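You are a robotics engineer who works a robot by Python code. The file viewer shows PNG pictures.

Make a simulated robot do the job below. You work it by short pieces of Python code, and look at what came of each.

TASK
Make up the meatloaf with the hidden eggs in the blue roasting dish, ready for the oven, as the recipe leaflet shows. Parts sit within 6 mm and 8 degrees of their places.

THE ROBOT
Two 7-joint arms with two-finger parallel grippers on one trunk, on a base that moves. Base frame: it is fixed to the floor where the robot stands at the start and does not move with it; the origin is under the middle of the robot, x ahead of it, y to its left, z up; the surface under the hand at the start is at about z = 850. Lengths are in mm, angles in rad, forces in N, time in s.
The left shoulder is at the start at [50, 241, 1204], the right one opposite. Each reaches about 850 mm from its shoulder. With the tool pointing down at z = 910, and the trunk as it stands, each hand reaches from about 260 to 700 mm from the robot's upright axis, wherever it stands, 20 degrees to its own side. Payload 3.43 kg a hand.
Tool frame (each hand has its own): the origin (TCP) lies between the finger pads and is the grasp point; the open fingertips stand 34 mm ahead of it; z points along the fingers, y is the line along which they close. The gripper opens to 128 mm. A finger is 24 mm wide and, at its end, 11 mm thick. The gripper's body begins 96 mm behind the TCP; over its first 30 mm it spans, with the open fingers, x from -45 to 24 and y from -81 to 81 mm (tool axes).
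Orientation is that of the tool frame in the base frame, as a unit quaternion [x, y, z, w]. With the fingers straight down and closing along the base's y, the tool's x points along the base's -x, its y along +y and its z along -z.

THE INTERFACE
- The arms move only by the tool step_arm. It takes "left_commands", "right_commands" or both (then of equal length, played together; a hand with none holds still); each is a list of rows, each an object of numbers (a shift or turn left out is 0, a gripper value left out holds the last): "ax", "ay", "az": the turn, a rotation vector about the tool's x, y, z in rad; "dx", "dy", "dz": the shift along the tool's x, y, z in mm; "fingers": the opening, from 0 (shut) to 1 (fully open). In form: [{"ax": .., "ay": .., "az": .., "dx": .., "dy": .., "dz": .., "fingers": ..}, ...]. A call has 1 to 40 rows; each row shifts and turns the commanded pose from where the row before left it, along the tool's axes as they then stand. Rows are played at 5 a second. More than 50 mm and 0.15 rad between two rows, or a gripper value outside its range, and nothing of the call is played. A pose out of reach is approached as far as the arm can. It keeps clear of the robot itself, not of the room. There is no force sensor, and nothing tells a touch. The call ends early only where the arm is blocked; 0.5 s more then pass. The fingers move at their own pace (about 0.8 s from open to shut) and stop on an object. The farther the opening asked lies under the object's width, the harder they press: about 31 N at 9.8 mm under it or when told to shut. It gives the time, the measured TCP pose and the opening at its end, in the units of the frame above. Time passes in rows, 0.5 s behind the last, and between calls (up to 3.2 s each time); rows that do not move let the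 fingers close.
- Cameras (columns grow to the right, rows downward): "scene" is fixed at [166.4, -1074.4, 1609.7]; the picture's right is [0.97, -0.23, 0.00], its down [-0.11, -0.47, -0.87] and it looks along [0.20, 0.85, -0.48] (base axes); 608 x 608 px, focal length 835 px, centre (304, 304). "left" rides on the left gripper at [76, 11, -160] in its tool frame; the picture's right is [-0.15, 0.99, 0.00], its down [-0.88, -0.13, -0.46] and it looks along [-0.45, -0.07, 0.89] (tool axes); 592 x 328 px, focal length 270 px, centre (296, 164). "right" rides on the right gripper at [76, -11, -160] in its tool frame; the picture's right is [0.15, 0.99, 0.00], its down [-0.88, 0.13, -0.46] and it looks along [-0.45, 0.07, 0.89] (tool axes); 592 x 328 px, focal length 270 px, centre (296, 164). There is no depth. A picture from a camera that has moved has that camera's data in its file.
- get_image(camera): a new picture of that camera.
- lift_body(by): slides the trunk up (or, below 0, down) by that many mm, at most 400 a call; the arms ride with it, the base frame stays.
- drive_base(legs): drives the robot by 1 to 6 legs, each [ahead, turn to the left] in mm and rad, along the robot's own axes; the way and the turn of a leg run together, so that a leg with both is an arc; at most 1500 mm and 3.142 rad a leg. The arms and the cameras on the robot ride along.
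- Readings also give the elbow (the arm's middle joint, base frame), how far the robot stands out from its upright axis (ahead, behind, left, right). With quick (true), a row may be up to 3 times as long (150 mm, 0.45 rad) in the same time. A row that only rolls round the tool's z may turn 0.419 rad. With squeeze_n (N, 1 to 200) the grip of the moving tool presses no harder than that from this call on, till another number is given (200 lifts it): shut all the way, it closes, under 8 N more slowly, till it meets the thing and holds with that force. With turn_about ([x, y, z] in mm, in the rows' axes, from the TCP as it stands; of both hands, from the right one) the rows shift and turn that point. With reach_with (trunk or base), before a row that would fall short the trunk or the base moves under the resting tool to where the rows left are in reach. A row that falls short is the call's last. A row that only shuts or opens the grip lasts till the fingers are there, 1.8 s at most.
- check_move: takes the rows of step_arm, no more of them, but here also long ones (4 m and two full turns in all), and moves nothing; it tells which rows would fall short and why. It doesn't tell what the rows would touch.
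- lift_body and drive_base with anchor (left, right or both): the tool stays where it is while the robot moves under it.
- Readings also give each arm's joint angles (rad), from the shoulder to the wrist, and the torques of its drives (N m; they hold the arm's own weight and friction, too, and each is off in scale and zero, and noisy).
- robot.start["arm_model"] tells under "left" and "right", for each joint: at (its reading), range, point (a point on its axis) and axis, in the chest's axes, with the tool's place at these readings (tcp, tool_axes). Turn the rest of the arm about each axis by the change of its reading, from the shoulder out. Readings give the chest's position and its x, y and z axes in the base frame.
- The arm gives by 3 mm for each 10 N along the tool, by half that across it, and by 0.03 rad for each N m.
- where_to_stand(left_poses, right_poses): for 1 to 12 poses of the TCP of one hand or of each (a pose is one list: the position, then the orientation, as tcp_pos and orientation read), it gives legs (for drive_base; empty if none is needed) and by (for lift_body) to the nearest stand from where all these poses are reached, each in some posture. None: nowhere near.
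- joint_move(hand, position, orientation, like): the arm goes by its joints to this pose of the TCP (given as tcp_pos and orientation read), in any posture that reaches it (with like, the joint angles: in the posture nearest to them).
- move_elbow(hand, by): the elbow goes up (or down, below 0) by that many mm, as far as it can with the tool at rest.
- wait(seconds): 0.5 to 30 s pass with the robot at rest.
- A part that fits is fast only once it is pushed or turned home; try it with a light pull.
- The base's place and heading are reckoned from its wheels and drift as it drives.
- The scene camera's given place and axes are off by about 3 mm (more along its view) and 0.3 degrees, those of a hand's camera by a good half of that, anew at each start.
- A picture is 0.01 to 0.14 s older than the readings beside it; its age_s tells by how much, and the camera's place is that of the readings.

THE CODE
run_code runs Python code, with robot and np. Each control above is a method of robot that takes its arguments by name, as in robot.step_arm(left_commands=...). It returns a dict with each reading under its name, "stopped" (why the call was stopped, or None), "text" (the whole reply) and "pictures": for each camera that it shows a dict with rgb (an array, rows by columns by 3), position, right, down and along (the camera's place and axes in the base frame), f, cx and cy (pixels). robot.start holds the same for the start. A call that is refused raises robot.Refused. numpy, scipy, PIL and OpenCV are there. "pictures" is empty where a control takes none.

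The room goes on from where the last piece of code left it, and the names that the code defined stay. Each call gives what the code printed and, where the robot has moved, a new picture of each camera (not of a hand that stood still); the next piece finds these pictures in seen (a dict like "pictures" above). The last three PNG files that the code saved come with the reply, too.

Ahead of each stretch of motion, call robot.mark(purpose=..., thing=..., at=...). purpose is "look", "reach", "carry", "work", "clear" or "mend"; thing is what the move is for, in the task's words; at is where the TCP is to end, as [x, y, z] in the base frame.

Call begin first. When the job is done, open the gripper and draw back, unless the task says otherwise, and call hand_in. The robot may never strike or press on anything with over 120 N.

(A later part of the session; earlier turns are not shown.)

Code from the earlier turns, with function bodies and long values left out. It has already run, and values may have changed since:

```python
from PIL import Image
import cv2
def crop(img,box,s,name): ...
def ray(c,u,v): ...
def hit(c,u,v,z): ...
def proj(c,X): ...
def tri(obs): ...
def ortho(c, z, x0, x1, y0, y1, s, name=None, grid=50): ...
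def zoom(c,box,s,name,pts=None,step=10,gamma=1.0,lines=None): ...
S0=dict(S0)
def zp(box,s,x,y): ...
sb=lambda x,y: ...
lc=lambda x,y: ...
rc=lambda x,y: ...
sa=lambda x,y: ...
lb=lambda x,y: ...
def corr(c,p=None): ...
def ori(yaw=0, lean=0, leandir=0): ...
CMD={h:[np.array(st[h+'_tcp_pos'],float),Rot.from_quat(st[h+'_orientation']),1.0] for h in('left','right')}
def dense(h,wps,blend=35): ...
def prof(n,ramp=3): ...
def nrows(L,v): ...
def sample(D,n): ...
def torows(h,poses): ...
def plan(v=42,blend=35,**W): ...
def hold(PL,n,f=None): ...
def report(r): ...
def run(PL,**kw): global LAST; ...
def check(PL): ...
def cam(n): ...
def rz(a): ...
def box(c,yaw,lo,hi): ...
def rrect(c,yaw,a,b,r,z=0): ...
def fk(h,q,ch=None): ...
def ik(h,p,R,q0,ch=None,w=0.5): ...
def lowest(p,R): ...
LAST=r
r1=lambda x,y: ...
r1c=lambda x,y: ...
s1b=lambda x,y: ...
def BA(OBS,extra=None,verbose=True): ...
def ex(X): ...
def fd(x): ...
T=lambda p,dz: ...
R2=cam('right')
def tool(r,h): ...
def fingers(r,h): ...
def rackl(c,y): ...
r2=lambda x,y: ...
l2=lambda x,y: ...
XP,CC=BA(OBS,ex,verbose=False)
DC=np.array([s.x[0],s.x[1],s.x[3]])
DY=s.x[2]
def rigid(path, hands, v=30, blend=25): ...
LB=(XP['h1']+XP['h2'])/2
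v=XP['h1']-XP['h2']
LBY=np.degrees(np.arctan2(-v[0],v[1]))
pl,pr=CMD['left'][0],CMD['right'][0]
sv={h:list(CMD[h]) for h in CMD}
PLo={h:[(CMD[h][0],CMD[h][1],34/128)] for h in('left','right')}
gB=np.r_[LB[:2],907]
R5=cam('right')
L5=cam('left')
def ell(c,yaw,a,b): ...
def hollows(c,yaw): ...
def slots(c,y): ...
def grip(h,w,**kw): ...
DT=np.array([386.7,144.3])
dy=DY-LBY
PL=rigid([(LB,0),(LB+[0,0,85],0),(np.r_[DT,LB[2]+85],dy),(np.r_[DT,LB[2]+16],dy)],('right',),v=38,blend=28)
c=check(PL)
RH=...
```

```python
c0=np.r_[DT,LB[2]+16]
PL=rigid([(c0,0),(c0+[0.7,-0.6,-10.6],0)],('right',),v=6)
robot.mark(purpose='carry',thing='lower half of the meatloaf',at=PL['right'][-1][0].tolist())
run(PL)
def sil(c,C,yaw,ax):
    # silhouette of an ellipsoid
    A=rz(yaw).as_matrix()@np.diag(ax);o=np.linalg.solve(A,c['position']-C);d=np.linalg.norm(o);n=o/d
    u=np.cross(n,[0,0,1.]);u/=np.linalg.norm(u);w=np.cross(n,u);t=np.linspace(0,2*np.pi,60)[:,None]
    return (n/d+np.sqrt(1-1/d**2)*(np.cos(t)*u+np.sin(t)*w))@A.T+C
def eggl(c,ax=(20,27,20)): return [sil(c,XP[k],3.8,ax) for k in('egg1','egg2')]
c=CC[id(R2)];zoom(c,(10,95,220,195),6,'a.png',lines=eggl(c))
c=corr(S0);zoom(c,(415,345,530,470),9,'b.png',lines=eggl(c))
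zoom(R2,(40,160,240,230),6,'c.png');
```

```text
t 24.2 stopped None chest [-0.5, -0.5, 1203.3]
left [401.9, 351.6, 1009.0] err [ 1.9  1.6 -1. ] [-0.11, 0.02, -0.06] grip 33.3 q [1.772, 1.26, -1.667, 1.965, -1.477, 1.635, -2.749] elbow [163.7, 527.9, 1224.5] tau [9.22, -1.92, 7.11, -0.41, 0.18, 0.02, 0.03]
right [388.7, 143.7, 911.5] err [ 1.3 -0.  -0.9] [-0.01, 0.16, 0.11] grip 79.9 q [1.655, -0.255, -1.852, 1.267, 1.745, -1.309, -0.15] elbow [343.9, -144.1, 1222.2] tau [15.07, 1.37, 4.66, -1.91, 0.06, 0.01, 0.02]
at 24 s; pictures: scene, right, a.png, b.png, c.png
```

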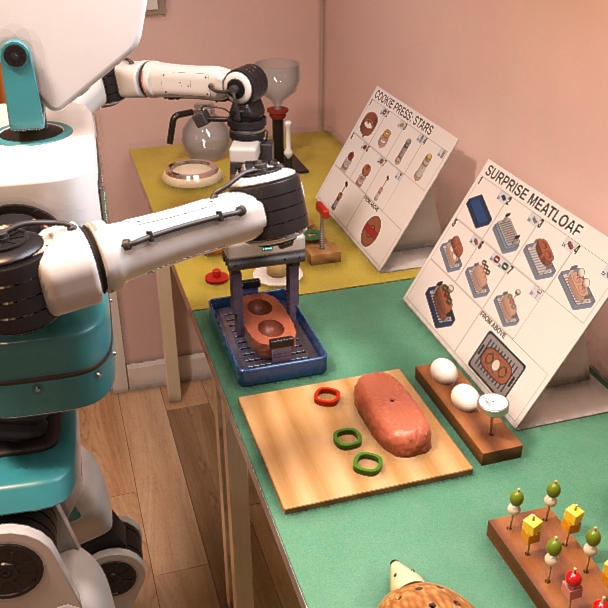

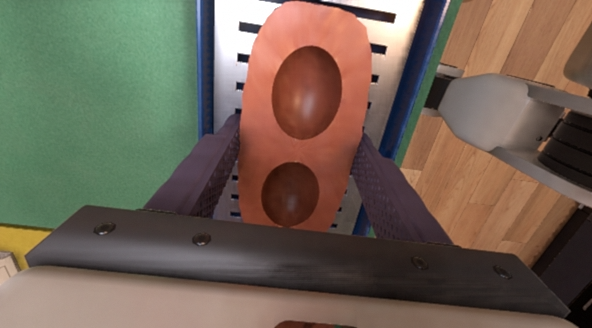

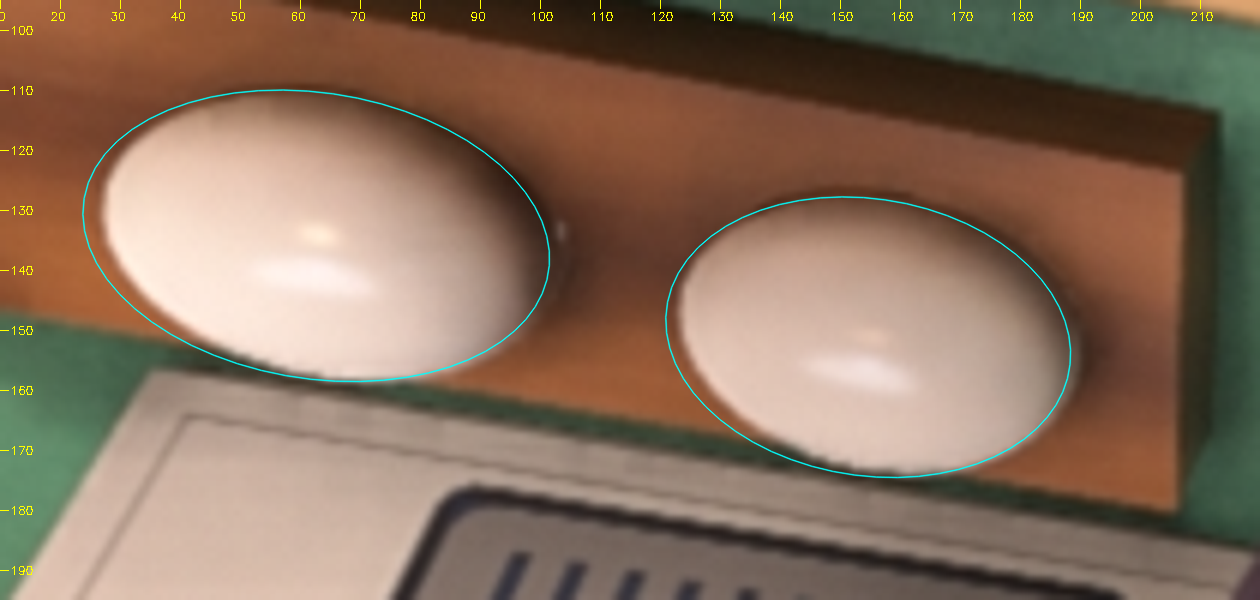

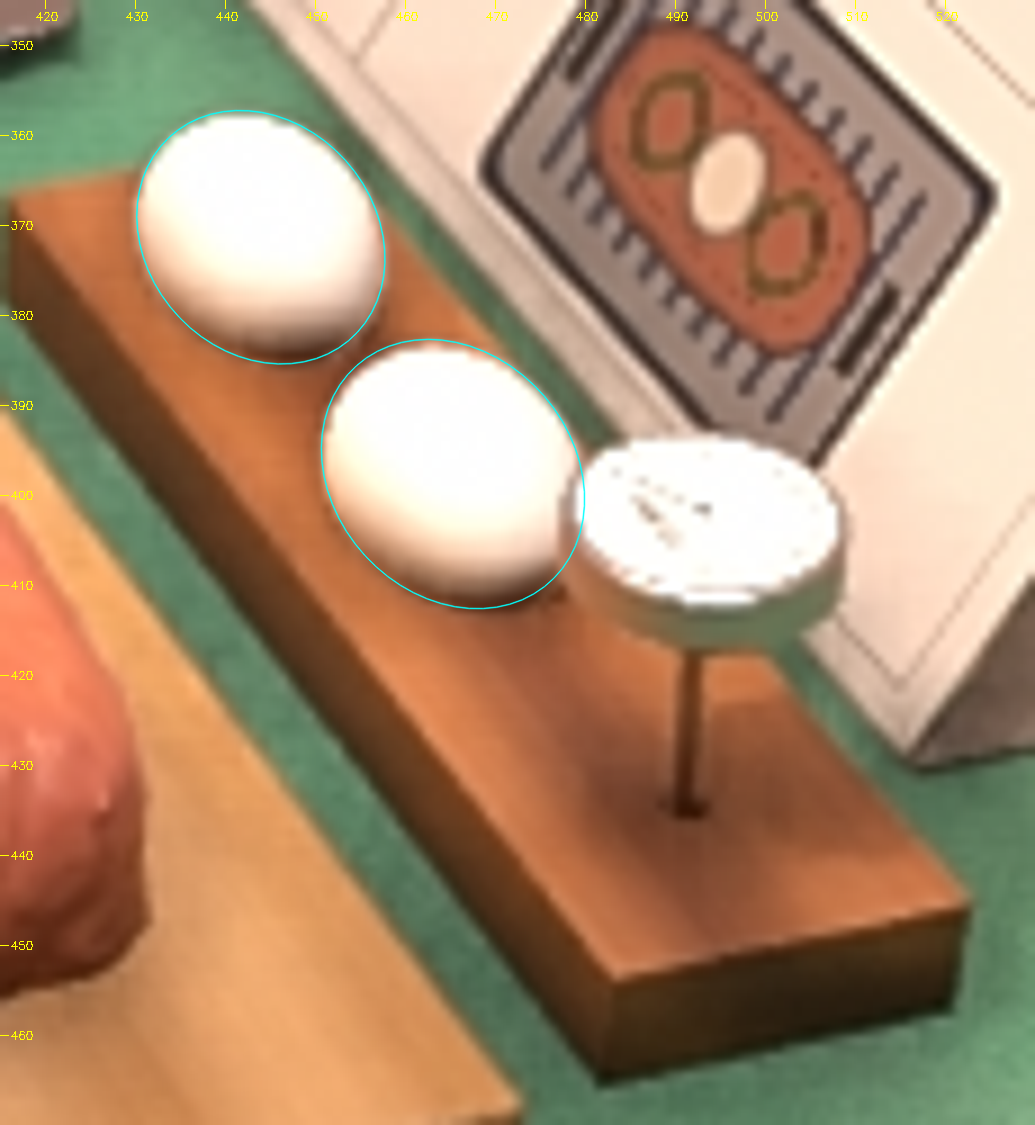

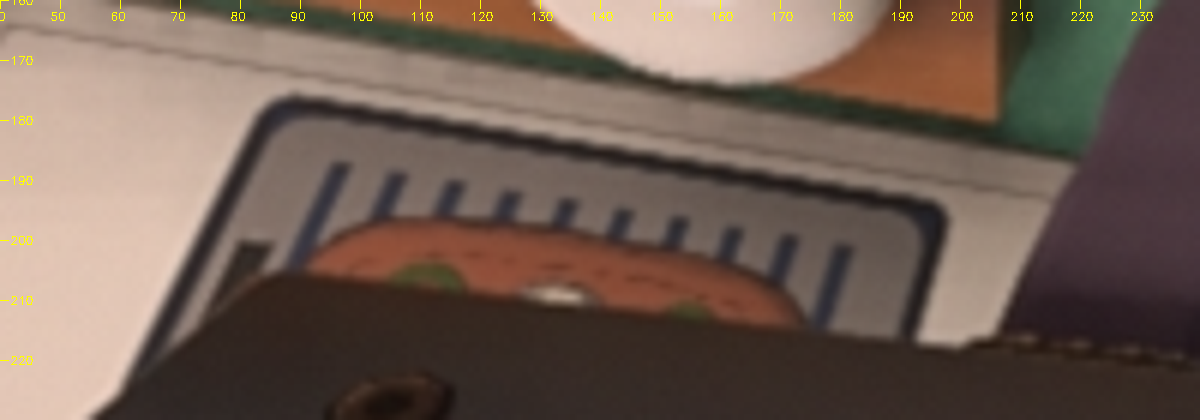

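```python
c=corr(S0);A=XP['leaf'];B=hit(c,516.6,430,A[2]-1);e=(A-B);e[2]=0;e/=np.linalg.norm(e)
d=ray(c,489,159.3);t=((A-c['position'])@e)/(d@e);Tt=c['position']+t*d
print(A,B,Tt,'lean from horizontal',np.degrees(np.arctan2(Tt[2]-A[2],np.linalg.norm((Tt-A)[:2]))))
E1=XP['egg1']+[0,0.6,0];E2=XP['egg2']+[0,0.4,0]
pr=CMD['right'][0]
for E in(E1,E2):
  for lean in(0,3,5):
    Re=ori(93.8,lean,3.8);g=E-Re.apply([0,0,29.5])
    print(lean,end=' ');check(plan(right=[(pr+[0,0,65],),(g-Re.apply([0,0,55]),Re,58),(g,)],blend=30))
```

```text
[670.4 233.6 854.6] [ 698.3 -189.1  853.6] [ 821.4  243.6 1114.1] lean from horizontal 59.764202171438484
0 13 rows: right hand would fall short: row 11 (row 11: the arm is stretched; short by 9.0 mm and 0.0 rad; no clear posture reaches the last pose from here; it does with the base 100.0 mm ahead and 0.0 to the left; it does with the tool turned by [0.017, -0.262, 0.0] rad about the base axes; with reach_with the robot looks for a place from which the rows are in reach)
3 13 rows: every row is in reach
5 13 rows: every row is in reach
0 14 rows: every row is in reach
3 14 rows: every row is in reach
5 14 rows: every row is in reach
at 24 s; pictures: scene
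```

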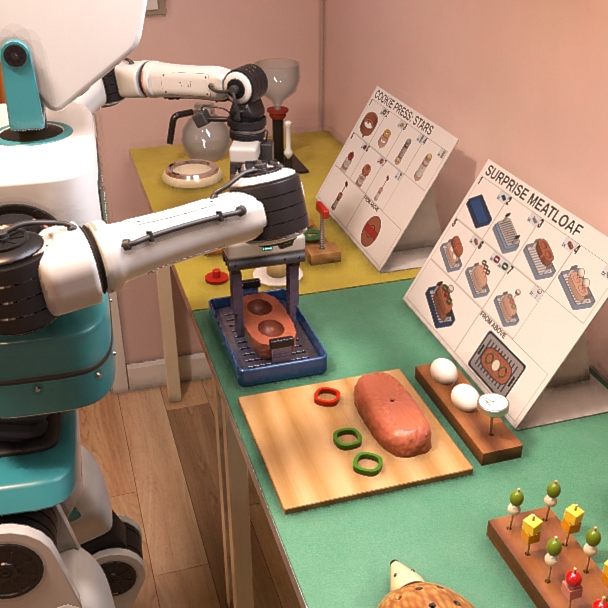

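```python
robot.mark(purpose='clear',thing='lower half of the meatloaf',at=(pr+[0,0,65]).tolist())
grip('right',96)
R7=cam('right');L7=cam('left')
Re=ori(93.8,5,3.8);g=E1-Re.apply([0,0,29.5])
PL=plan(right=[(pr+[0,0,68],),(g-Re.apply([0,0,58]),Re,58),(g,)],blend=30)
robot.mark(purpose='reach',thing='first egg',at=g.tolist())
run(PL)
S8=cam('scene');R8=cam('right');L8=cam('left')
c=corr(R8);zoom(c,(200,0,420,240),4,'a.png',step=20,lines=[sil(c,E,3.8,(19.5,26,19.5)) for E in(E1,E2)]+fingers(LAST,'right'))
LH=np.r_[DT,900.6]
Ls=[rrect(RH,DY,67.6,117.6,14),rrect(np.r_[DT,884],DY,72.9,123.1,12)]+hollows(LH,DY)
zoom(corr(L8),(10,50,260,260),5,'b.png',step=20,gamma=0.8,lines=Ls)
zoom(corr(S8),(200,275,345,395),8,'c.png',gamma=0.8,lines=Ls);
```

```text
t 25.0 stopped None chest [-0.7, -0.6, 1203.4]
left [401.7, 351.6, 1009.0] err [ 1.7  1.6 -1. ] [-0.11, 0.02, -0.06] grip 33.3 q [1.772, 1.26, -1.667, 1.965, -1.477, 1.635, -2.749] elbow [163.7, 527.9, 1224.5] tau [8.98, -1.78, 7.05, -0.41, 0.17, 0.05, 0.02]
right [388.0, 143.7, 912.9] err [ 0.6 -0.   0.5] [-0.01, 0.16, 0.11] grip 95.6 q [1.655, -0.251, -1.85, 1.269, 1.744, -1.311, -0.15] elbow [346.3, -145.9, 1224.7] tau [14.36, 0.55, 4.21, -1.35, -0.01, 0.01, 0.0]
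t 28.3 stopped None chest [-0.4, -0.1, 1202.0]
left [401.6, 351.6, 1009.1] err [ 1.6  1.6 -0.9] [-0.11, 0.02, -0.06] grip 33.3 q [1.775, 1.26, -1.665, 1.965, -1.473, 1.639, -2.749] elbow [159.7, 529.4, 1222.7] tau [9.0, -1.78, 7.1, -0.44, 0.17, 0.02, 0.03]
right [631.5, -56.2, 911.7] err [-1.1 -1.2  1.3] [-0.09, 0.21, 0.01] grip 62.5 q [1.56, -0.026, -1.855, 0.614, 1.752, -1.33, -1.005] elbow [361.0, -212.8, 1194.1] tau [18.65, 0.62, 1.32, -1.94, -0.07, 0.09, -0.03]
at 28 s; pictures: scene, right, a.png, b.png, c.png
```

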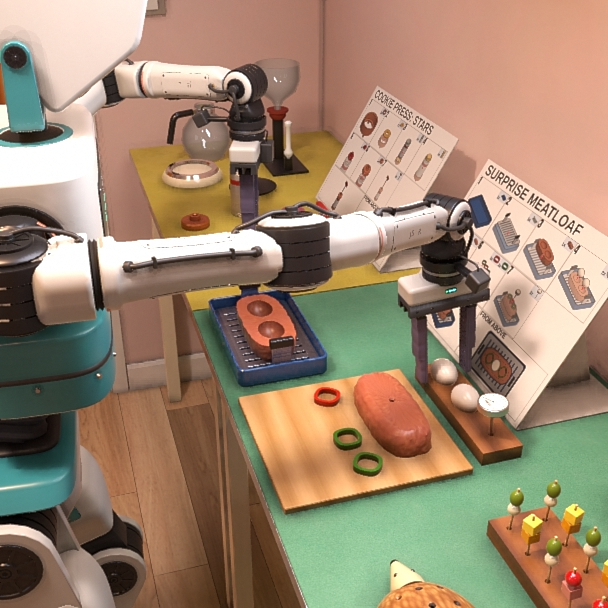

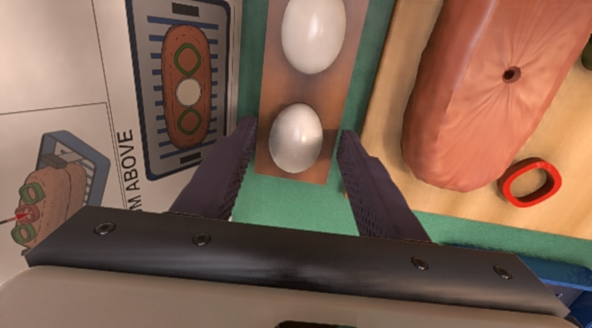

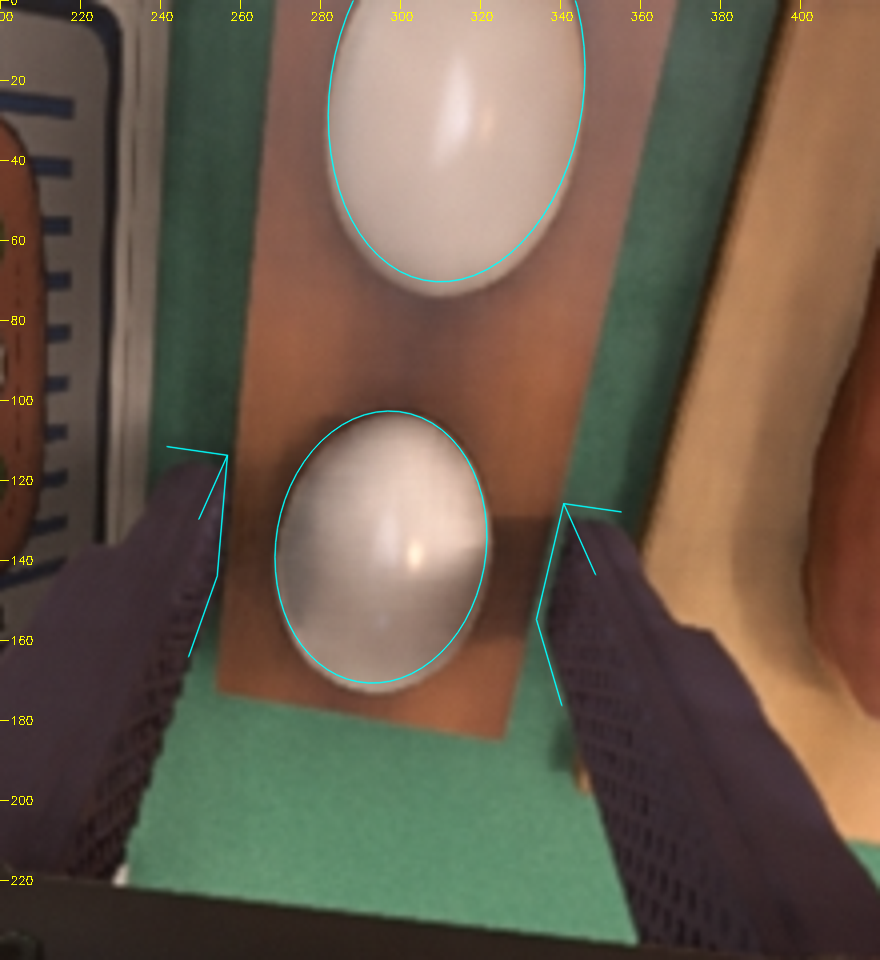

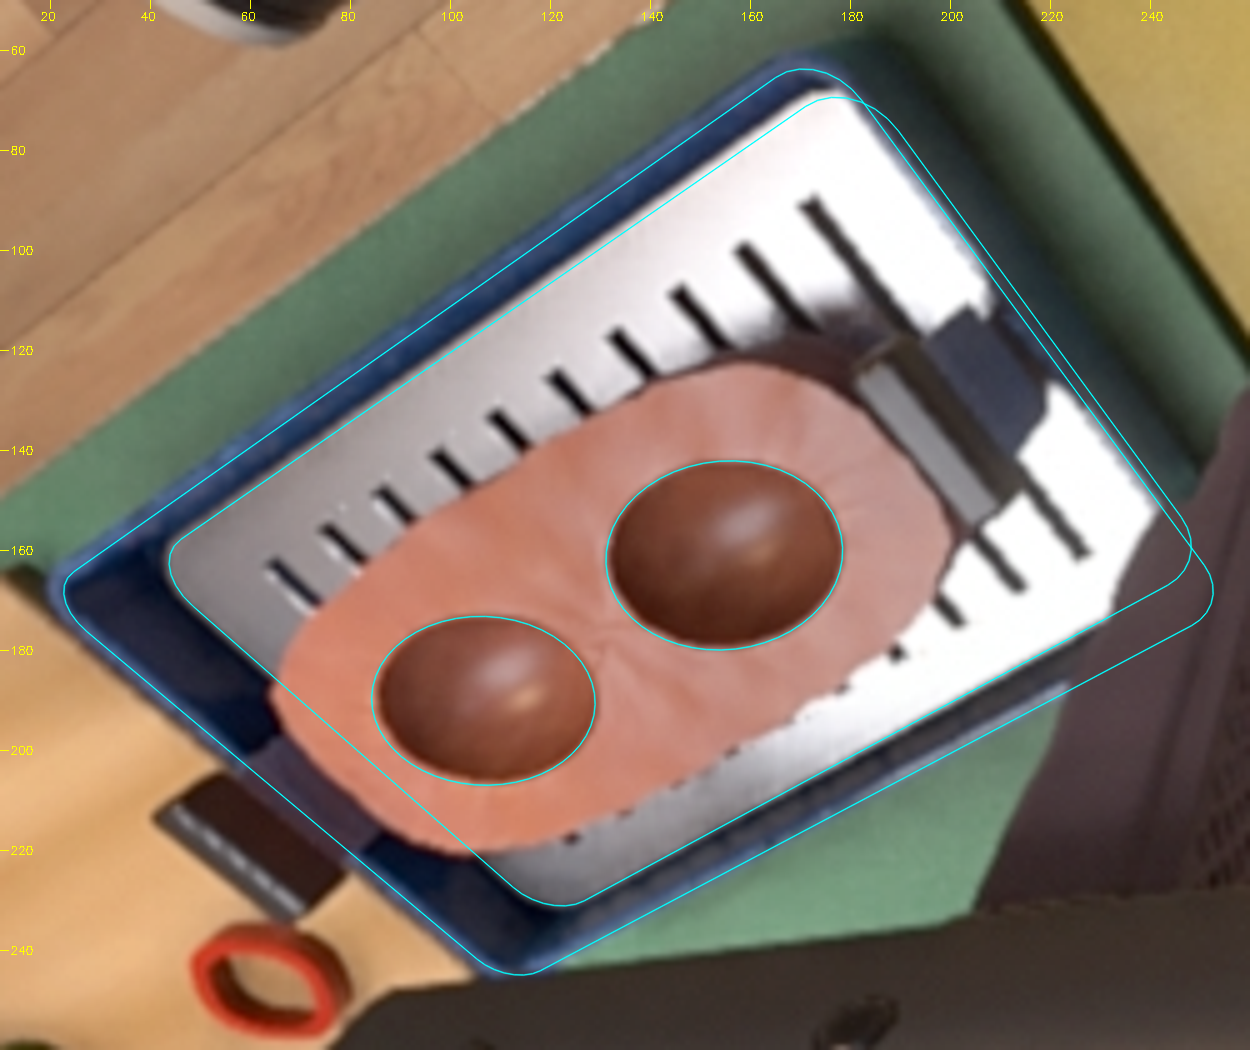

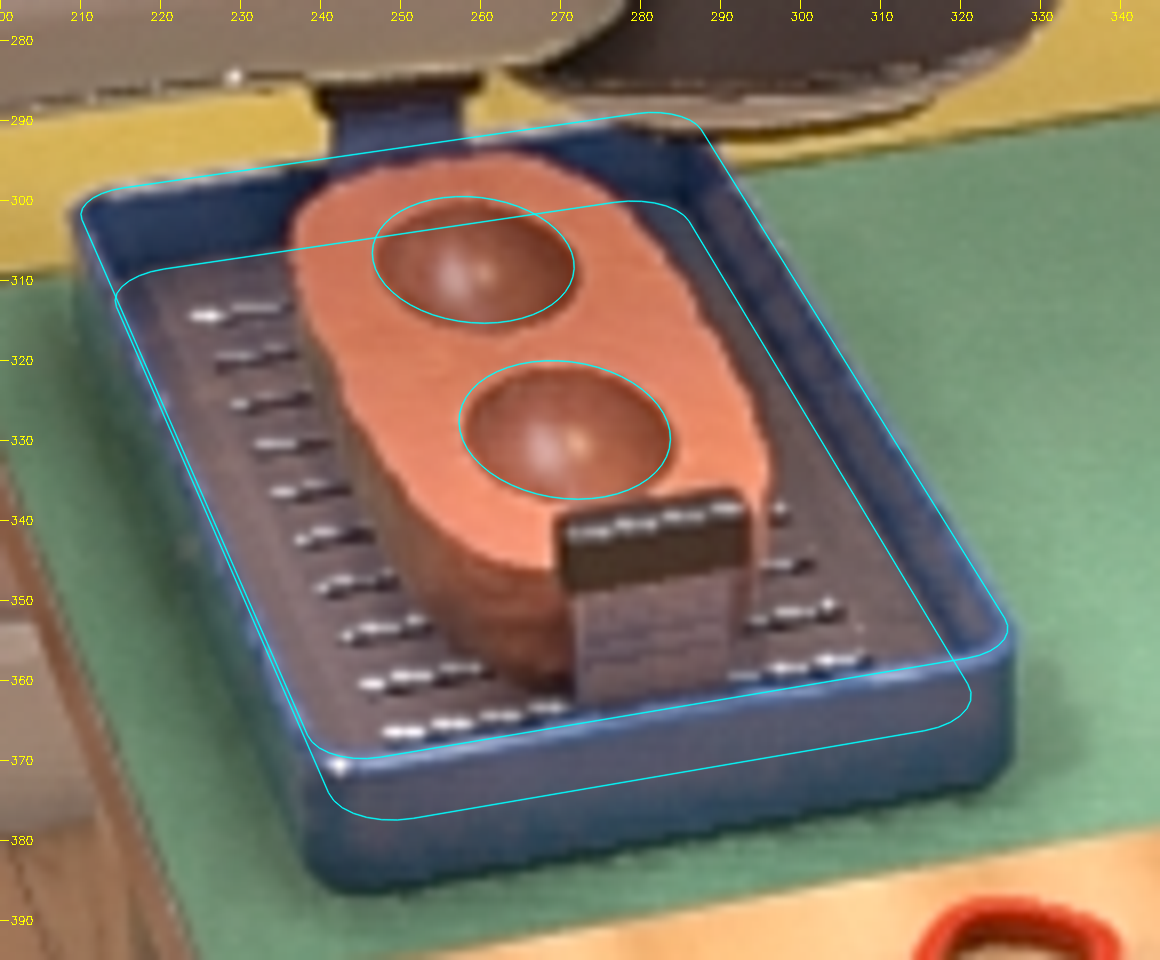

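```python
ev=(Tt-A)/np.linalg.norm(Tt-A);eu=(B-A);eu-=ev*(eu@ev);eu/=np.linalg.norm(eu)
def leafview(c,u0,u1,v0,v1,s,name,gamma=0.6):
    U,V=np.meshgrid(np.arange(u0,u1,1/s),np.arange(v1,v0,-1/s))
    uv=proj(c,A+U[...,None]*eu+V[...,None]*ev)-0.5
    im=cv2.remap(c['rgb'],uv[...,0].astype(np.float32),uv[...,1].astype(np.float32),cv2.INTER_CUBIC)
    im=(255*(im/255.)**gamma).astype(np.uint8);Image.fromarray(im).save(name);return im
R8b=dict(R8);R8b['rgb']=np.mean([R8['rgb']]+[cam('right')['rgb'] for i in range(5)],0).astype(np.uint8)
leafview(corr(R8b),240,390,0,100,9,'a.png')
leafview(corr(R8b),190,390,80,200,6,'b.png');
```

```text
at 28 s; pictures: a.png, b.png
```

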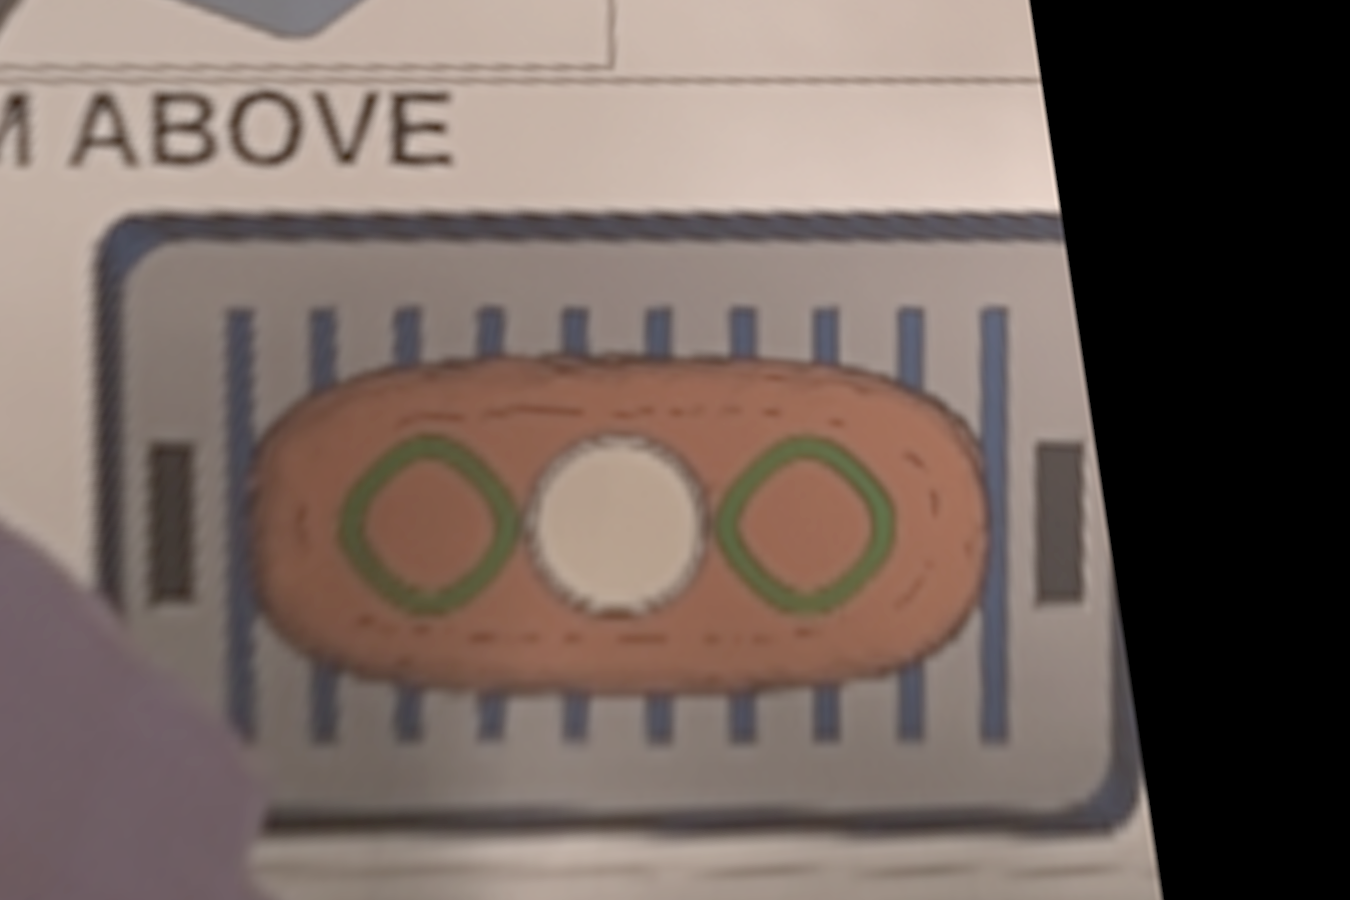

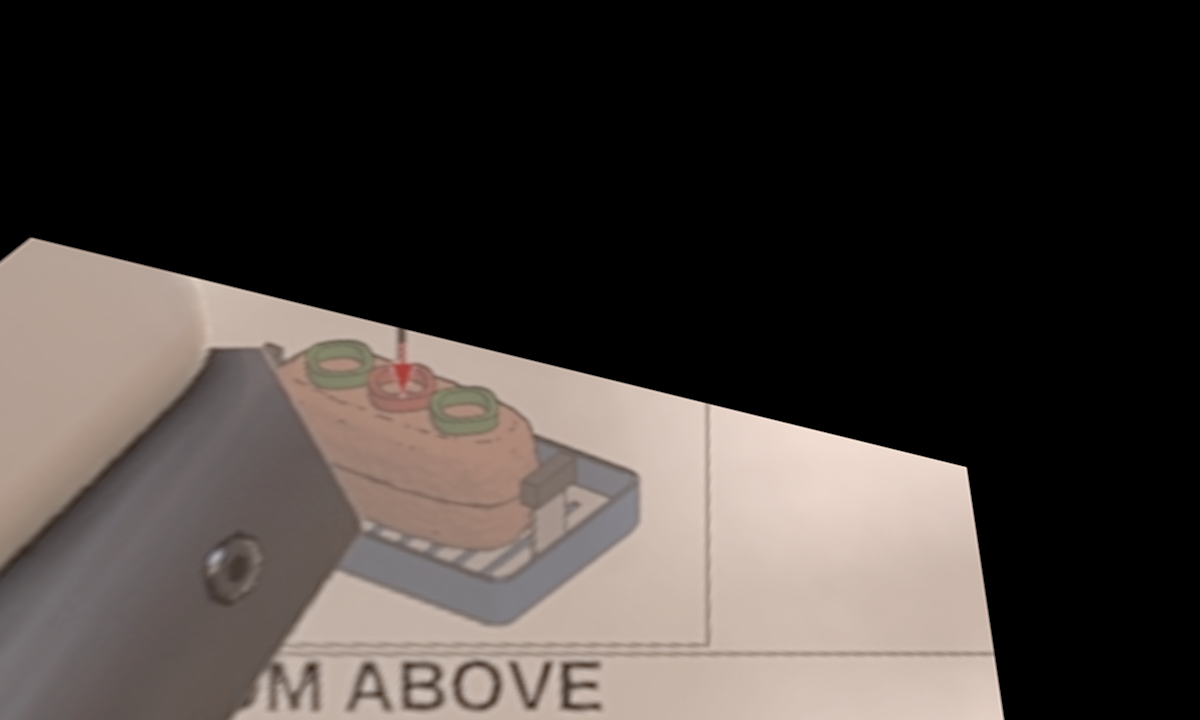

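```python
p,R,f=CMD['right'];p=p+[0.6,0.6,-1.5]
run({'right':[(p,R,f),(p,R,0.)]},squeeze_n=6)
assert 33<LAST['right_grip_width']<43
R9=cam('right');c=corr(R9);zoom(c,(220,60,380,200),5,'a.png',step=20,lines=[sil(c,E1,3.8,(19.5,26,19.5))]+fingers(LAST,'right'))
LT=np.array([387.3,144.3,900.3])
H1=LT+rz(DY).apply([0,38.2,0]);H2=LT+rz(DY).apply([0,-38.2,0])
pm,Rm=tool(LAST,'right');eo=Rm.inv().apply(E1-pm);print('egg in tool',eo)
Rp=ori(90+DY);tg=H1-Rp.apply([0,0,29.5])
PL=plan(right=[(p+[-4,0,62],),(tg+[0,0,52],Rp),(tg+[0,0,24],)],blend=30,v=40)
c=check(PL)
if 'every row is in reach' in c['text']:
    robot.mark(purpose='carry',thing='first egg',at=(tg+[0,0,6]).tolist())
    run(PL)
    R10=cam('right');L10=cam('left');S10=cam('scene')
    pm,Rm=tool(LAST,'right');Eh=pm+Rm.apply([0,0,29.5])
    c=corr(R10);zoom(c,(200,0,420,240),4,'b.png',step=20,lines=[sil(c,Eh,3.8,(19.5,26,19.5))]+hollows(LT,DY)+fingers(LAST,'right'))
    c=corr(L10);zoom(c,(60,100,230,240),6,'c.png',step=20,gamma=0.8,lines=[sil(c,Eh,3.8,(19.5,26,19.5))]+hollows(LT,DY))
```

```text
t 30.4 stopped None chest [-0.4, -0.1, 1202.0]
left [401.7, 351.6, 1009.1] err [ 1.7  1.6 -0.9] [-0.11, 0.02, -0.06] grip 33.3 q [1.775, 1.26, -1.665, 1.965, -1.473, 1.639, -2.749] elbow [159.7, 529.4, 1222.7] tau [9.13, -1.87, 7.06, -0.28, 0.15, 0.02, 0.03]
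right [633.1, -55.7, 909.3] err [-0.1 -1.3  0.4] [-0.09, 0.21, 0.01] grip 38.5 q [1.553, -0.038, -1.854, 0.588, 1.751, -1.33, -1.018] elbow [360.9, -209.5, 1189.8] tau [18.85, 0.6, 1.64, -1.68, -0.05, 0.19, -0.04]
egg in tool [-0.8  0.2 28.4]
13 rows: right hand would fall short: row 11, 12 (row 11: the arm would meet the robot's body; short by 18.0 mm and 0.0 rad; no clear posture reaches the last pose from here; it does with the tool turned by [0.175, 0.192, 0.0] rad about the base axes; with reach_with the robot looks for a place from which the rows are in reach)
at 30 s; pictures: scene, right, a.png
```

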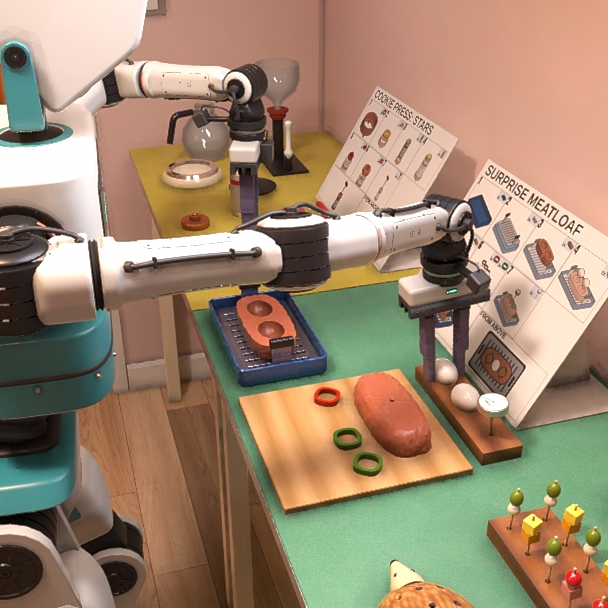

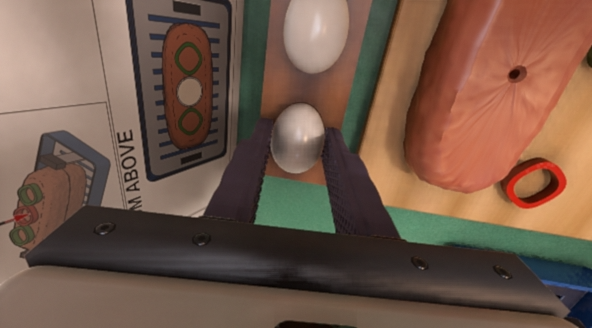

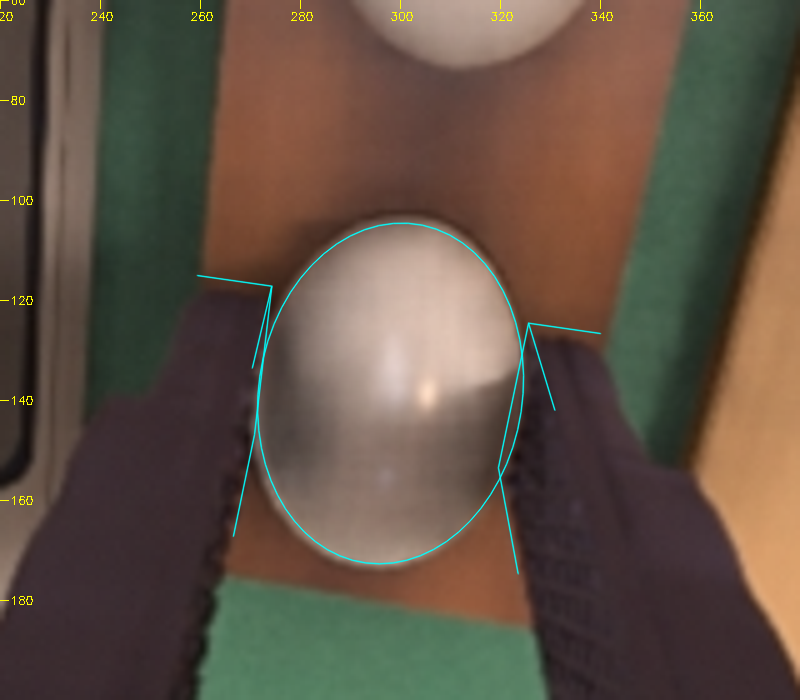

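```python
for nm,Hh,leans in(('near',H2,(0,)),('far',H1,(3,5,8,11))):
  for lean in leans:
    Rp=ori(90+DY,lean,90+DY);tg=Hh-Rp.apply([0,0,29.5])
    print(nm,lean,end=' ');check(plan(right=[(p+[-4,0,62],),(tg+[0,0,52],Rp),(tg+[0,0,5],)],blend=30,v=40))
for lean in(0,3,5,8,11):
    Rp=ori(90+DY,lean,90+DY);tg=LT+rz(DY).apply([0,45,42])-Rp.apply([0,0,30])
    print('ring',lean,end=' ');check(plan(right=[(p+[-4,0,92],),(tg+[0,0,42],Rp),(tg,)],blend=30,v=40))
```

```text
near 0 12 rows: every row is in reach
far 3 14 rows: every row is in reach
far 5 14 rows: every row is in reach
far 8 14 rows: every row is in reach
far 11 14 rows: every row is in reach
ring 0 14 rows: right hand would fall short: row 11, 12 (row 11: the arm would meet the robot's body; short by 15.0 mm and 0.0 rad; no clear posture reaches the last pose from here; it does with the tool turned by [0.175, 0.192, 0.0] rad about the base axes; with reach_with the robot looks for a place from which the rows are in reach)
ring 3 14 rows: right hand would fall short: row 12 (row 12: the arm would meet the robot's body; short by 18.0 mm and 0.0 rad; no clear posture reaches the last pose from here; it does with the tool turned by [0.175, 0.192, 0.017] rad about the base axes; with reach_with the robot looks for a place from which the rows are in reach)
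ring 5 14 rows: every row is in reach
ring 8 14 rows: every row is in reach
ring 11 14 rows: every row is in reach
at 30 s; pictures: scene
```

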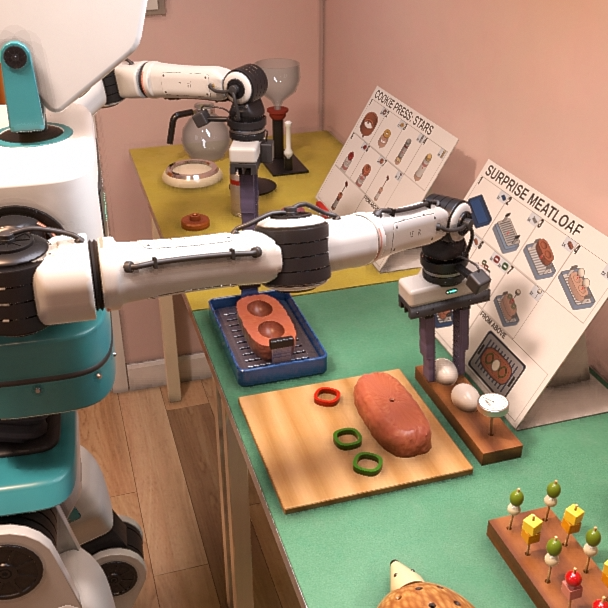

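```python
Rp=ori(90+DY);tg=np.r_[H2[:2],935.5]+[0,-0.5,0]
PL=plan(right=[(p+[-4,0,62],),(tg+[0,0,45],Rp),(tg,)],blend=28,v=36)
c=check(PL)
if 'every row is in reach' in c['text']:
    robot.mark(purpose='carry',thing='first egg',at=tg.tolist())
    run(PL)
    R10=cam('right');L10=cam('left');S10=cam('scene')
    pm,Rm=tool(LAST,'right');Eh=pm+Rm.apply([-0.8,0,28.4])
    c=corr(R10);zoom(c,(200,0,420,240),4,'a.png',step=20,lines=[sil(c,Eh,3.8,(19.5,26,19.5))]+hollows(LT,DY)+fingers(LAST,'right'))
    c=corr(L10);zoom(c,(50,100,220,240),6,'b.png',step=20,gamma=0.8,lines=[sil(c,Eh,3.8,(19.5,26,19.5))]+hollows(LT,DY))
    c=corr(S10);zoom(c,(220,275,320,365),9,'c.png',gamma=0.8,lines=[sil(c,Eh,3.8,(19.5,26,19.5))]+hollows(LT,DY))
```

```text
13 rows: every row is in reach
t 33.4 stopped None chest [0.8, 0.1, 1203.2]
left [401.7, 351.5, 1009.2] err [ 1.7  1.5 -0.8] [-0.11, 0.02, -0.06] grip 33.3 q [1.772, 1.26, -1.667, 1.965, -1.477, 1.635, -2.749] elbow [160.6, 528.2, 1222.6] tau [9.01, -1.46, 7.05, -0.44, 0.16, 0.02, 0.01]
right [390.3, 104.8, 935.8] err [ 0.5 -0.9  0.3] [0.08, -0.08, -0.05] grip 38.4 q [1.712, -0.119, -1.824, 1.433, 1.751, -1.325, -0.122] elbow [352.7, -184.6, 1241.8] tau [14.29, 2.15, 4.33, -1.19, -0.01, 0.14, 0.03]
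at 33 s; pictures: scene, right, a.png, b.png, c.png
```

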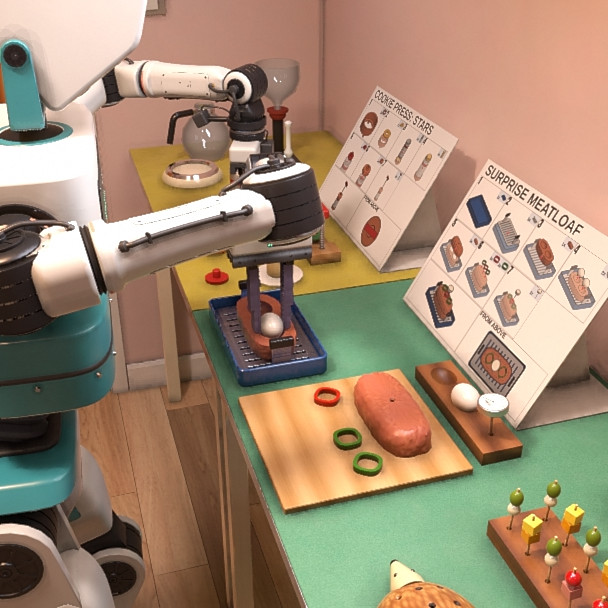

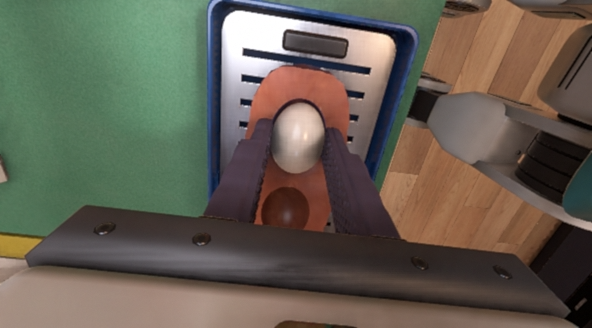

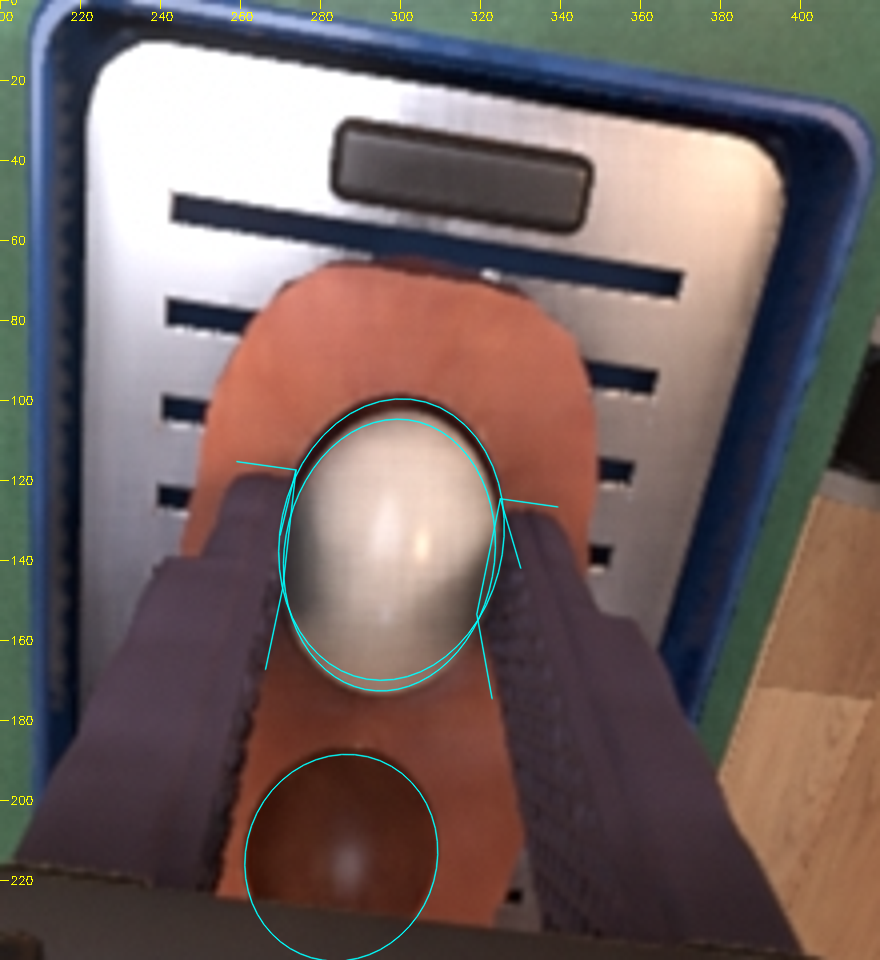

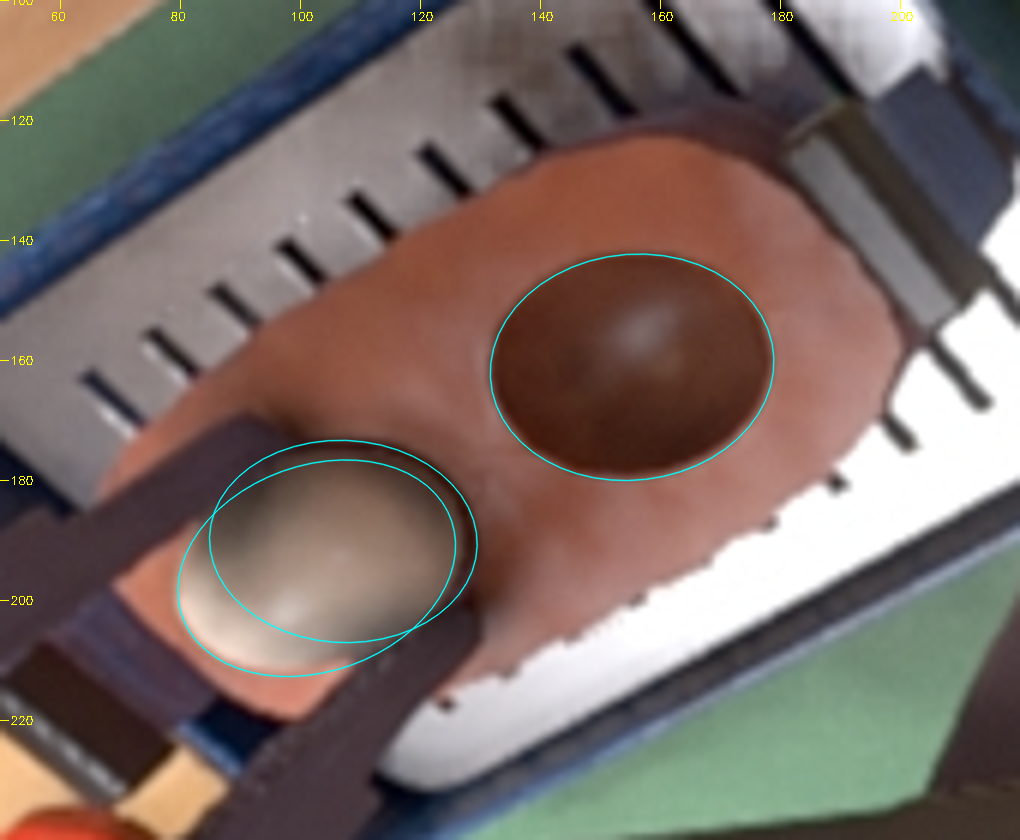

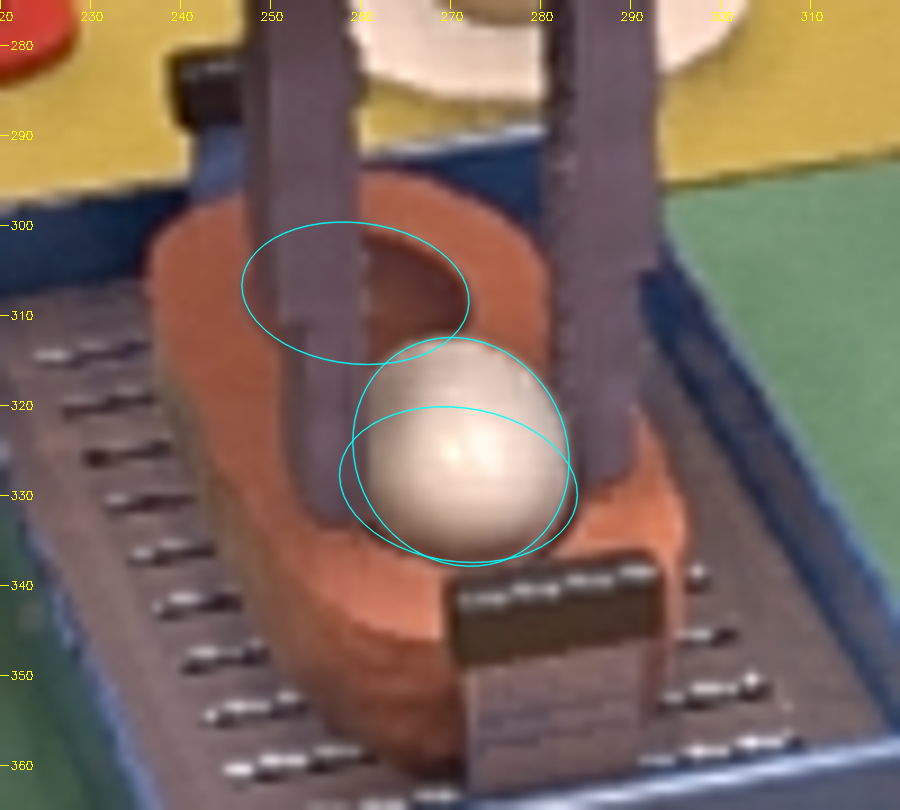

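```python
pr=CMD['right'][0]
robot.mark(purpose='clear',thing='first egg',at=(pr+[0,0,45]).tolist())
grip('right',56)
Re=ori(90+DY,6,90+DY);g=E2+[0,0.8,-0.8]-Re.apply([0,0,29.3])
PL=plan(right=[(pr+[0,0,48],),(g+[-6,0,58],Re,58),(g,)],blend=28,v=40)
c=check(PL)
if 'every row is in reach' in c['text']:
    robot.mark(purpose='reach',thing='second egg',at=g.tolist())
    run(PL)
    S11=cam('scene');R11=cam('right');L11=cam('left')
    c=corr(R11);zoom(c,(200,0,420,240),4,'a.png',step=20,lines=[sil(c,E2,3.8,(19.5,26,19.5))]+fingers(LAST,'right'))
    c=corr(L11);zoom(c,(50,100,220,240),6,'b.png',step=20,gamma=0.8,lines=[sil(c,H2,3.8,(19.5,26,19.5))]+hollows(LT,DY))
    c=corr(S11);zoom(c,(220,275,320,365),9,'c.png',gamma=0.8,lines=[sil(c,H2,3.8,(19.5,26,19.5))]+hollows(LT,DY))
```

```text
t 33.9 stopped None chest [0.7, 0.1, 1203.2]
left [401.6, 351.6, 1009.1] err [ 1.6  1.6 -0.9] [-0.11, 0.02, -0.06] grip 33.3 q [1.772, 1.26, -1.667, 1.965, -1.477, 1.635, -2.749] elbow [160.6, 528.2, 1222.6] tau [9.01, -1.71, 7.03, -0.39, 0.16, 0.01, 0.02]
right [390.3, 104.7, 935.8] err [ 0.5 -1.   0.3] [0.08, -0.08, -0.13] grip 55.7 q [1.712, -0.119, -1.826, 1.433, 1.751, -1.323, -0.12] elbow [352.7, -184.6, 1241.8] tau [14.33, 0.87, 3.97, -1.2, 0.02, 0.04, -0.05]
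14 rows: every row is in reach
t 37.4 stopped None chest [0.4, -0.1, 1200.9]
left [401.7, 351.5, 1009.1] err [ 1.7  1.5 -0.9] [-0.11, 0.02, -0.06] grip 33.3 q [1.775, 1.26, -1.665, 1.965, -1.473, 1.639, -2.749] elbow [162.3, 530.9, 1222.6] tau [9.11, -1.87, 7.0, -0.4, 0.16, 0.03, 0.02]
right [641.4, -130.4, 909.8] err [1.7 1.4 0.4] [-0.16, -0.05, 0.19] grip 58.7 q [1.515, 0.099, -1.735, 0.501, 1.791, -1.408, -1.257] elbow [358.9, -253.4, 1180.7] tau [19.97, 0.97, 0.92, -0.66, 0.16, 0.08, 0.05]
at 37 s; pictures: scene, right, a.png, b.png, c.png
```

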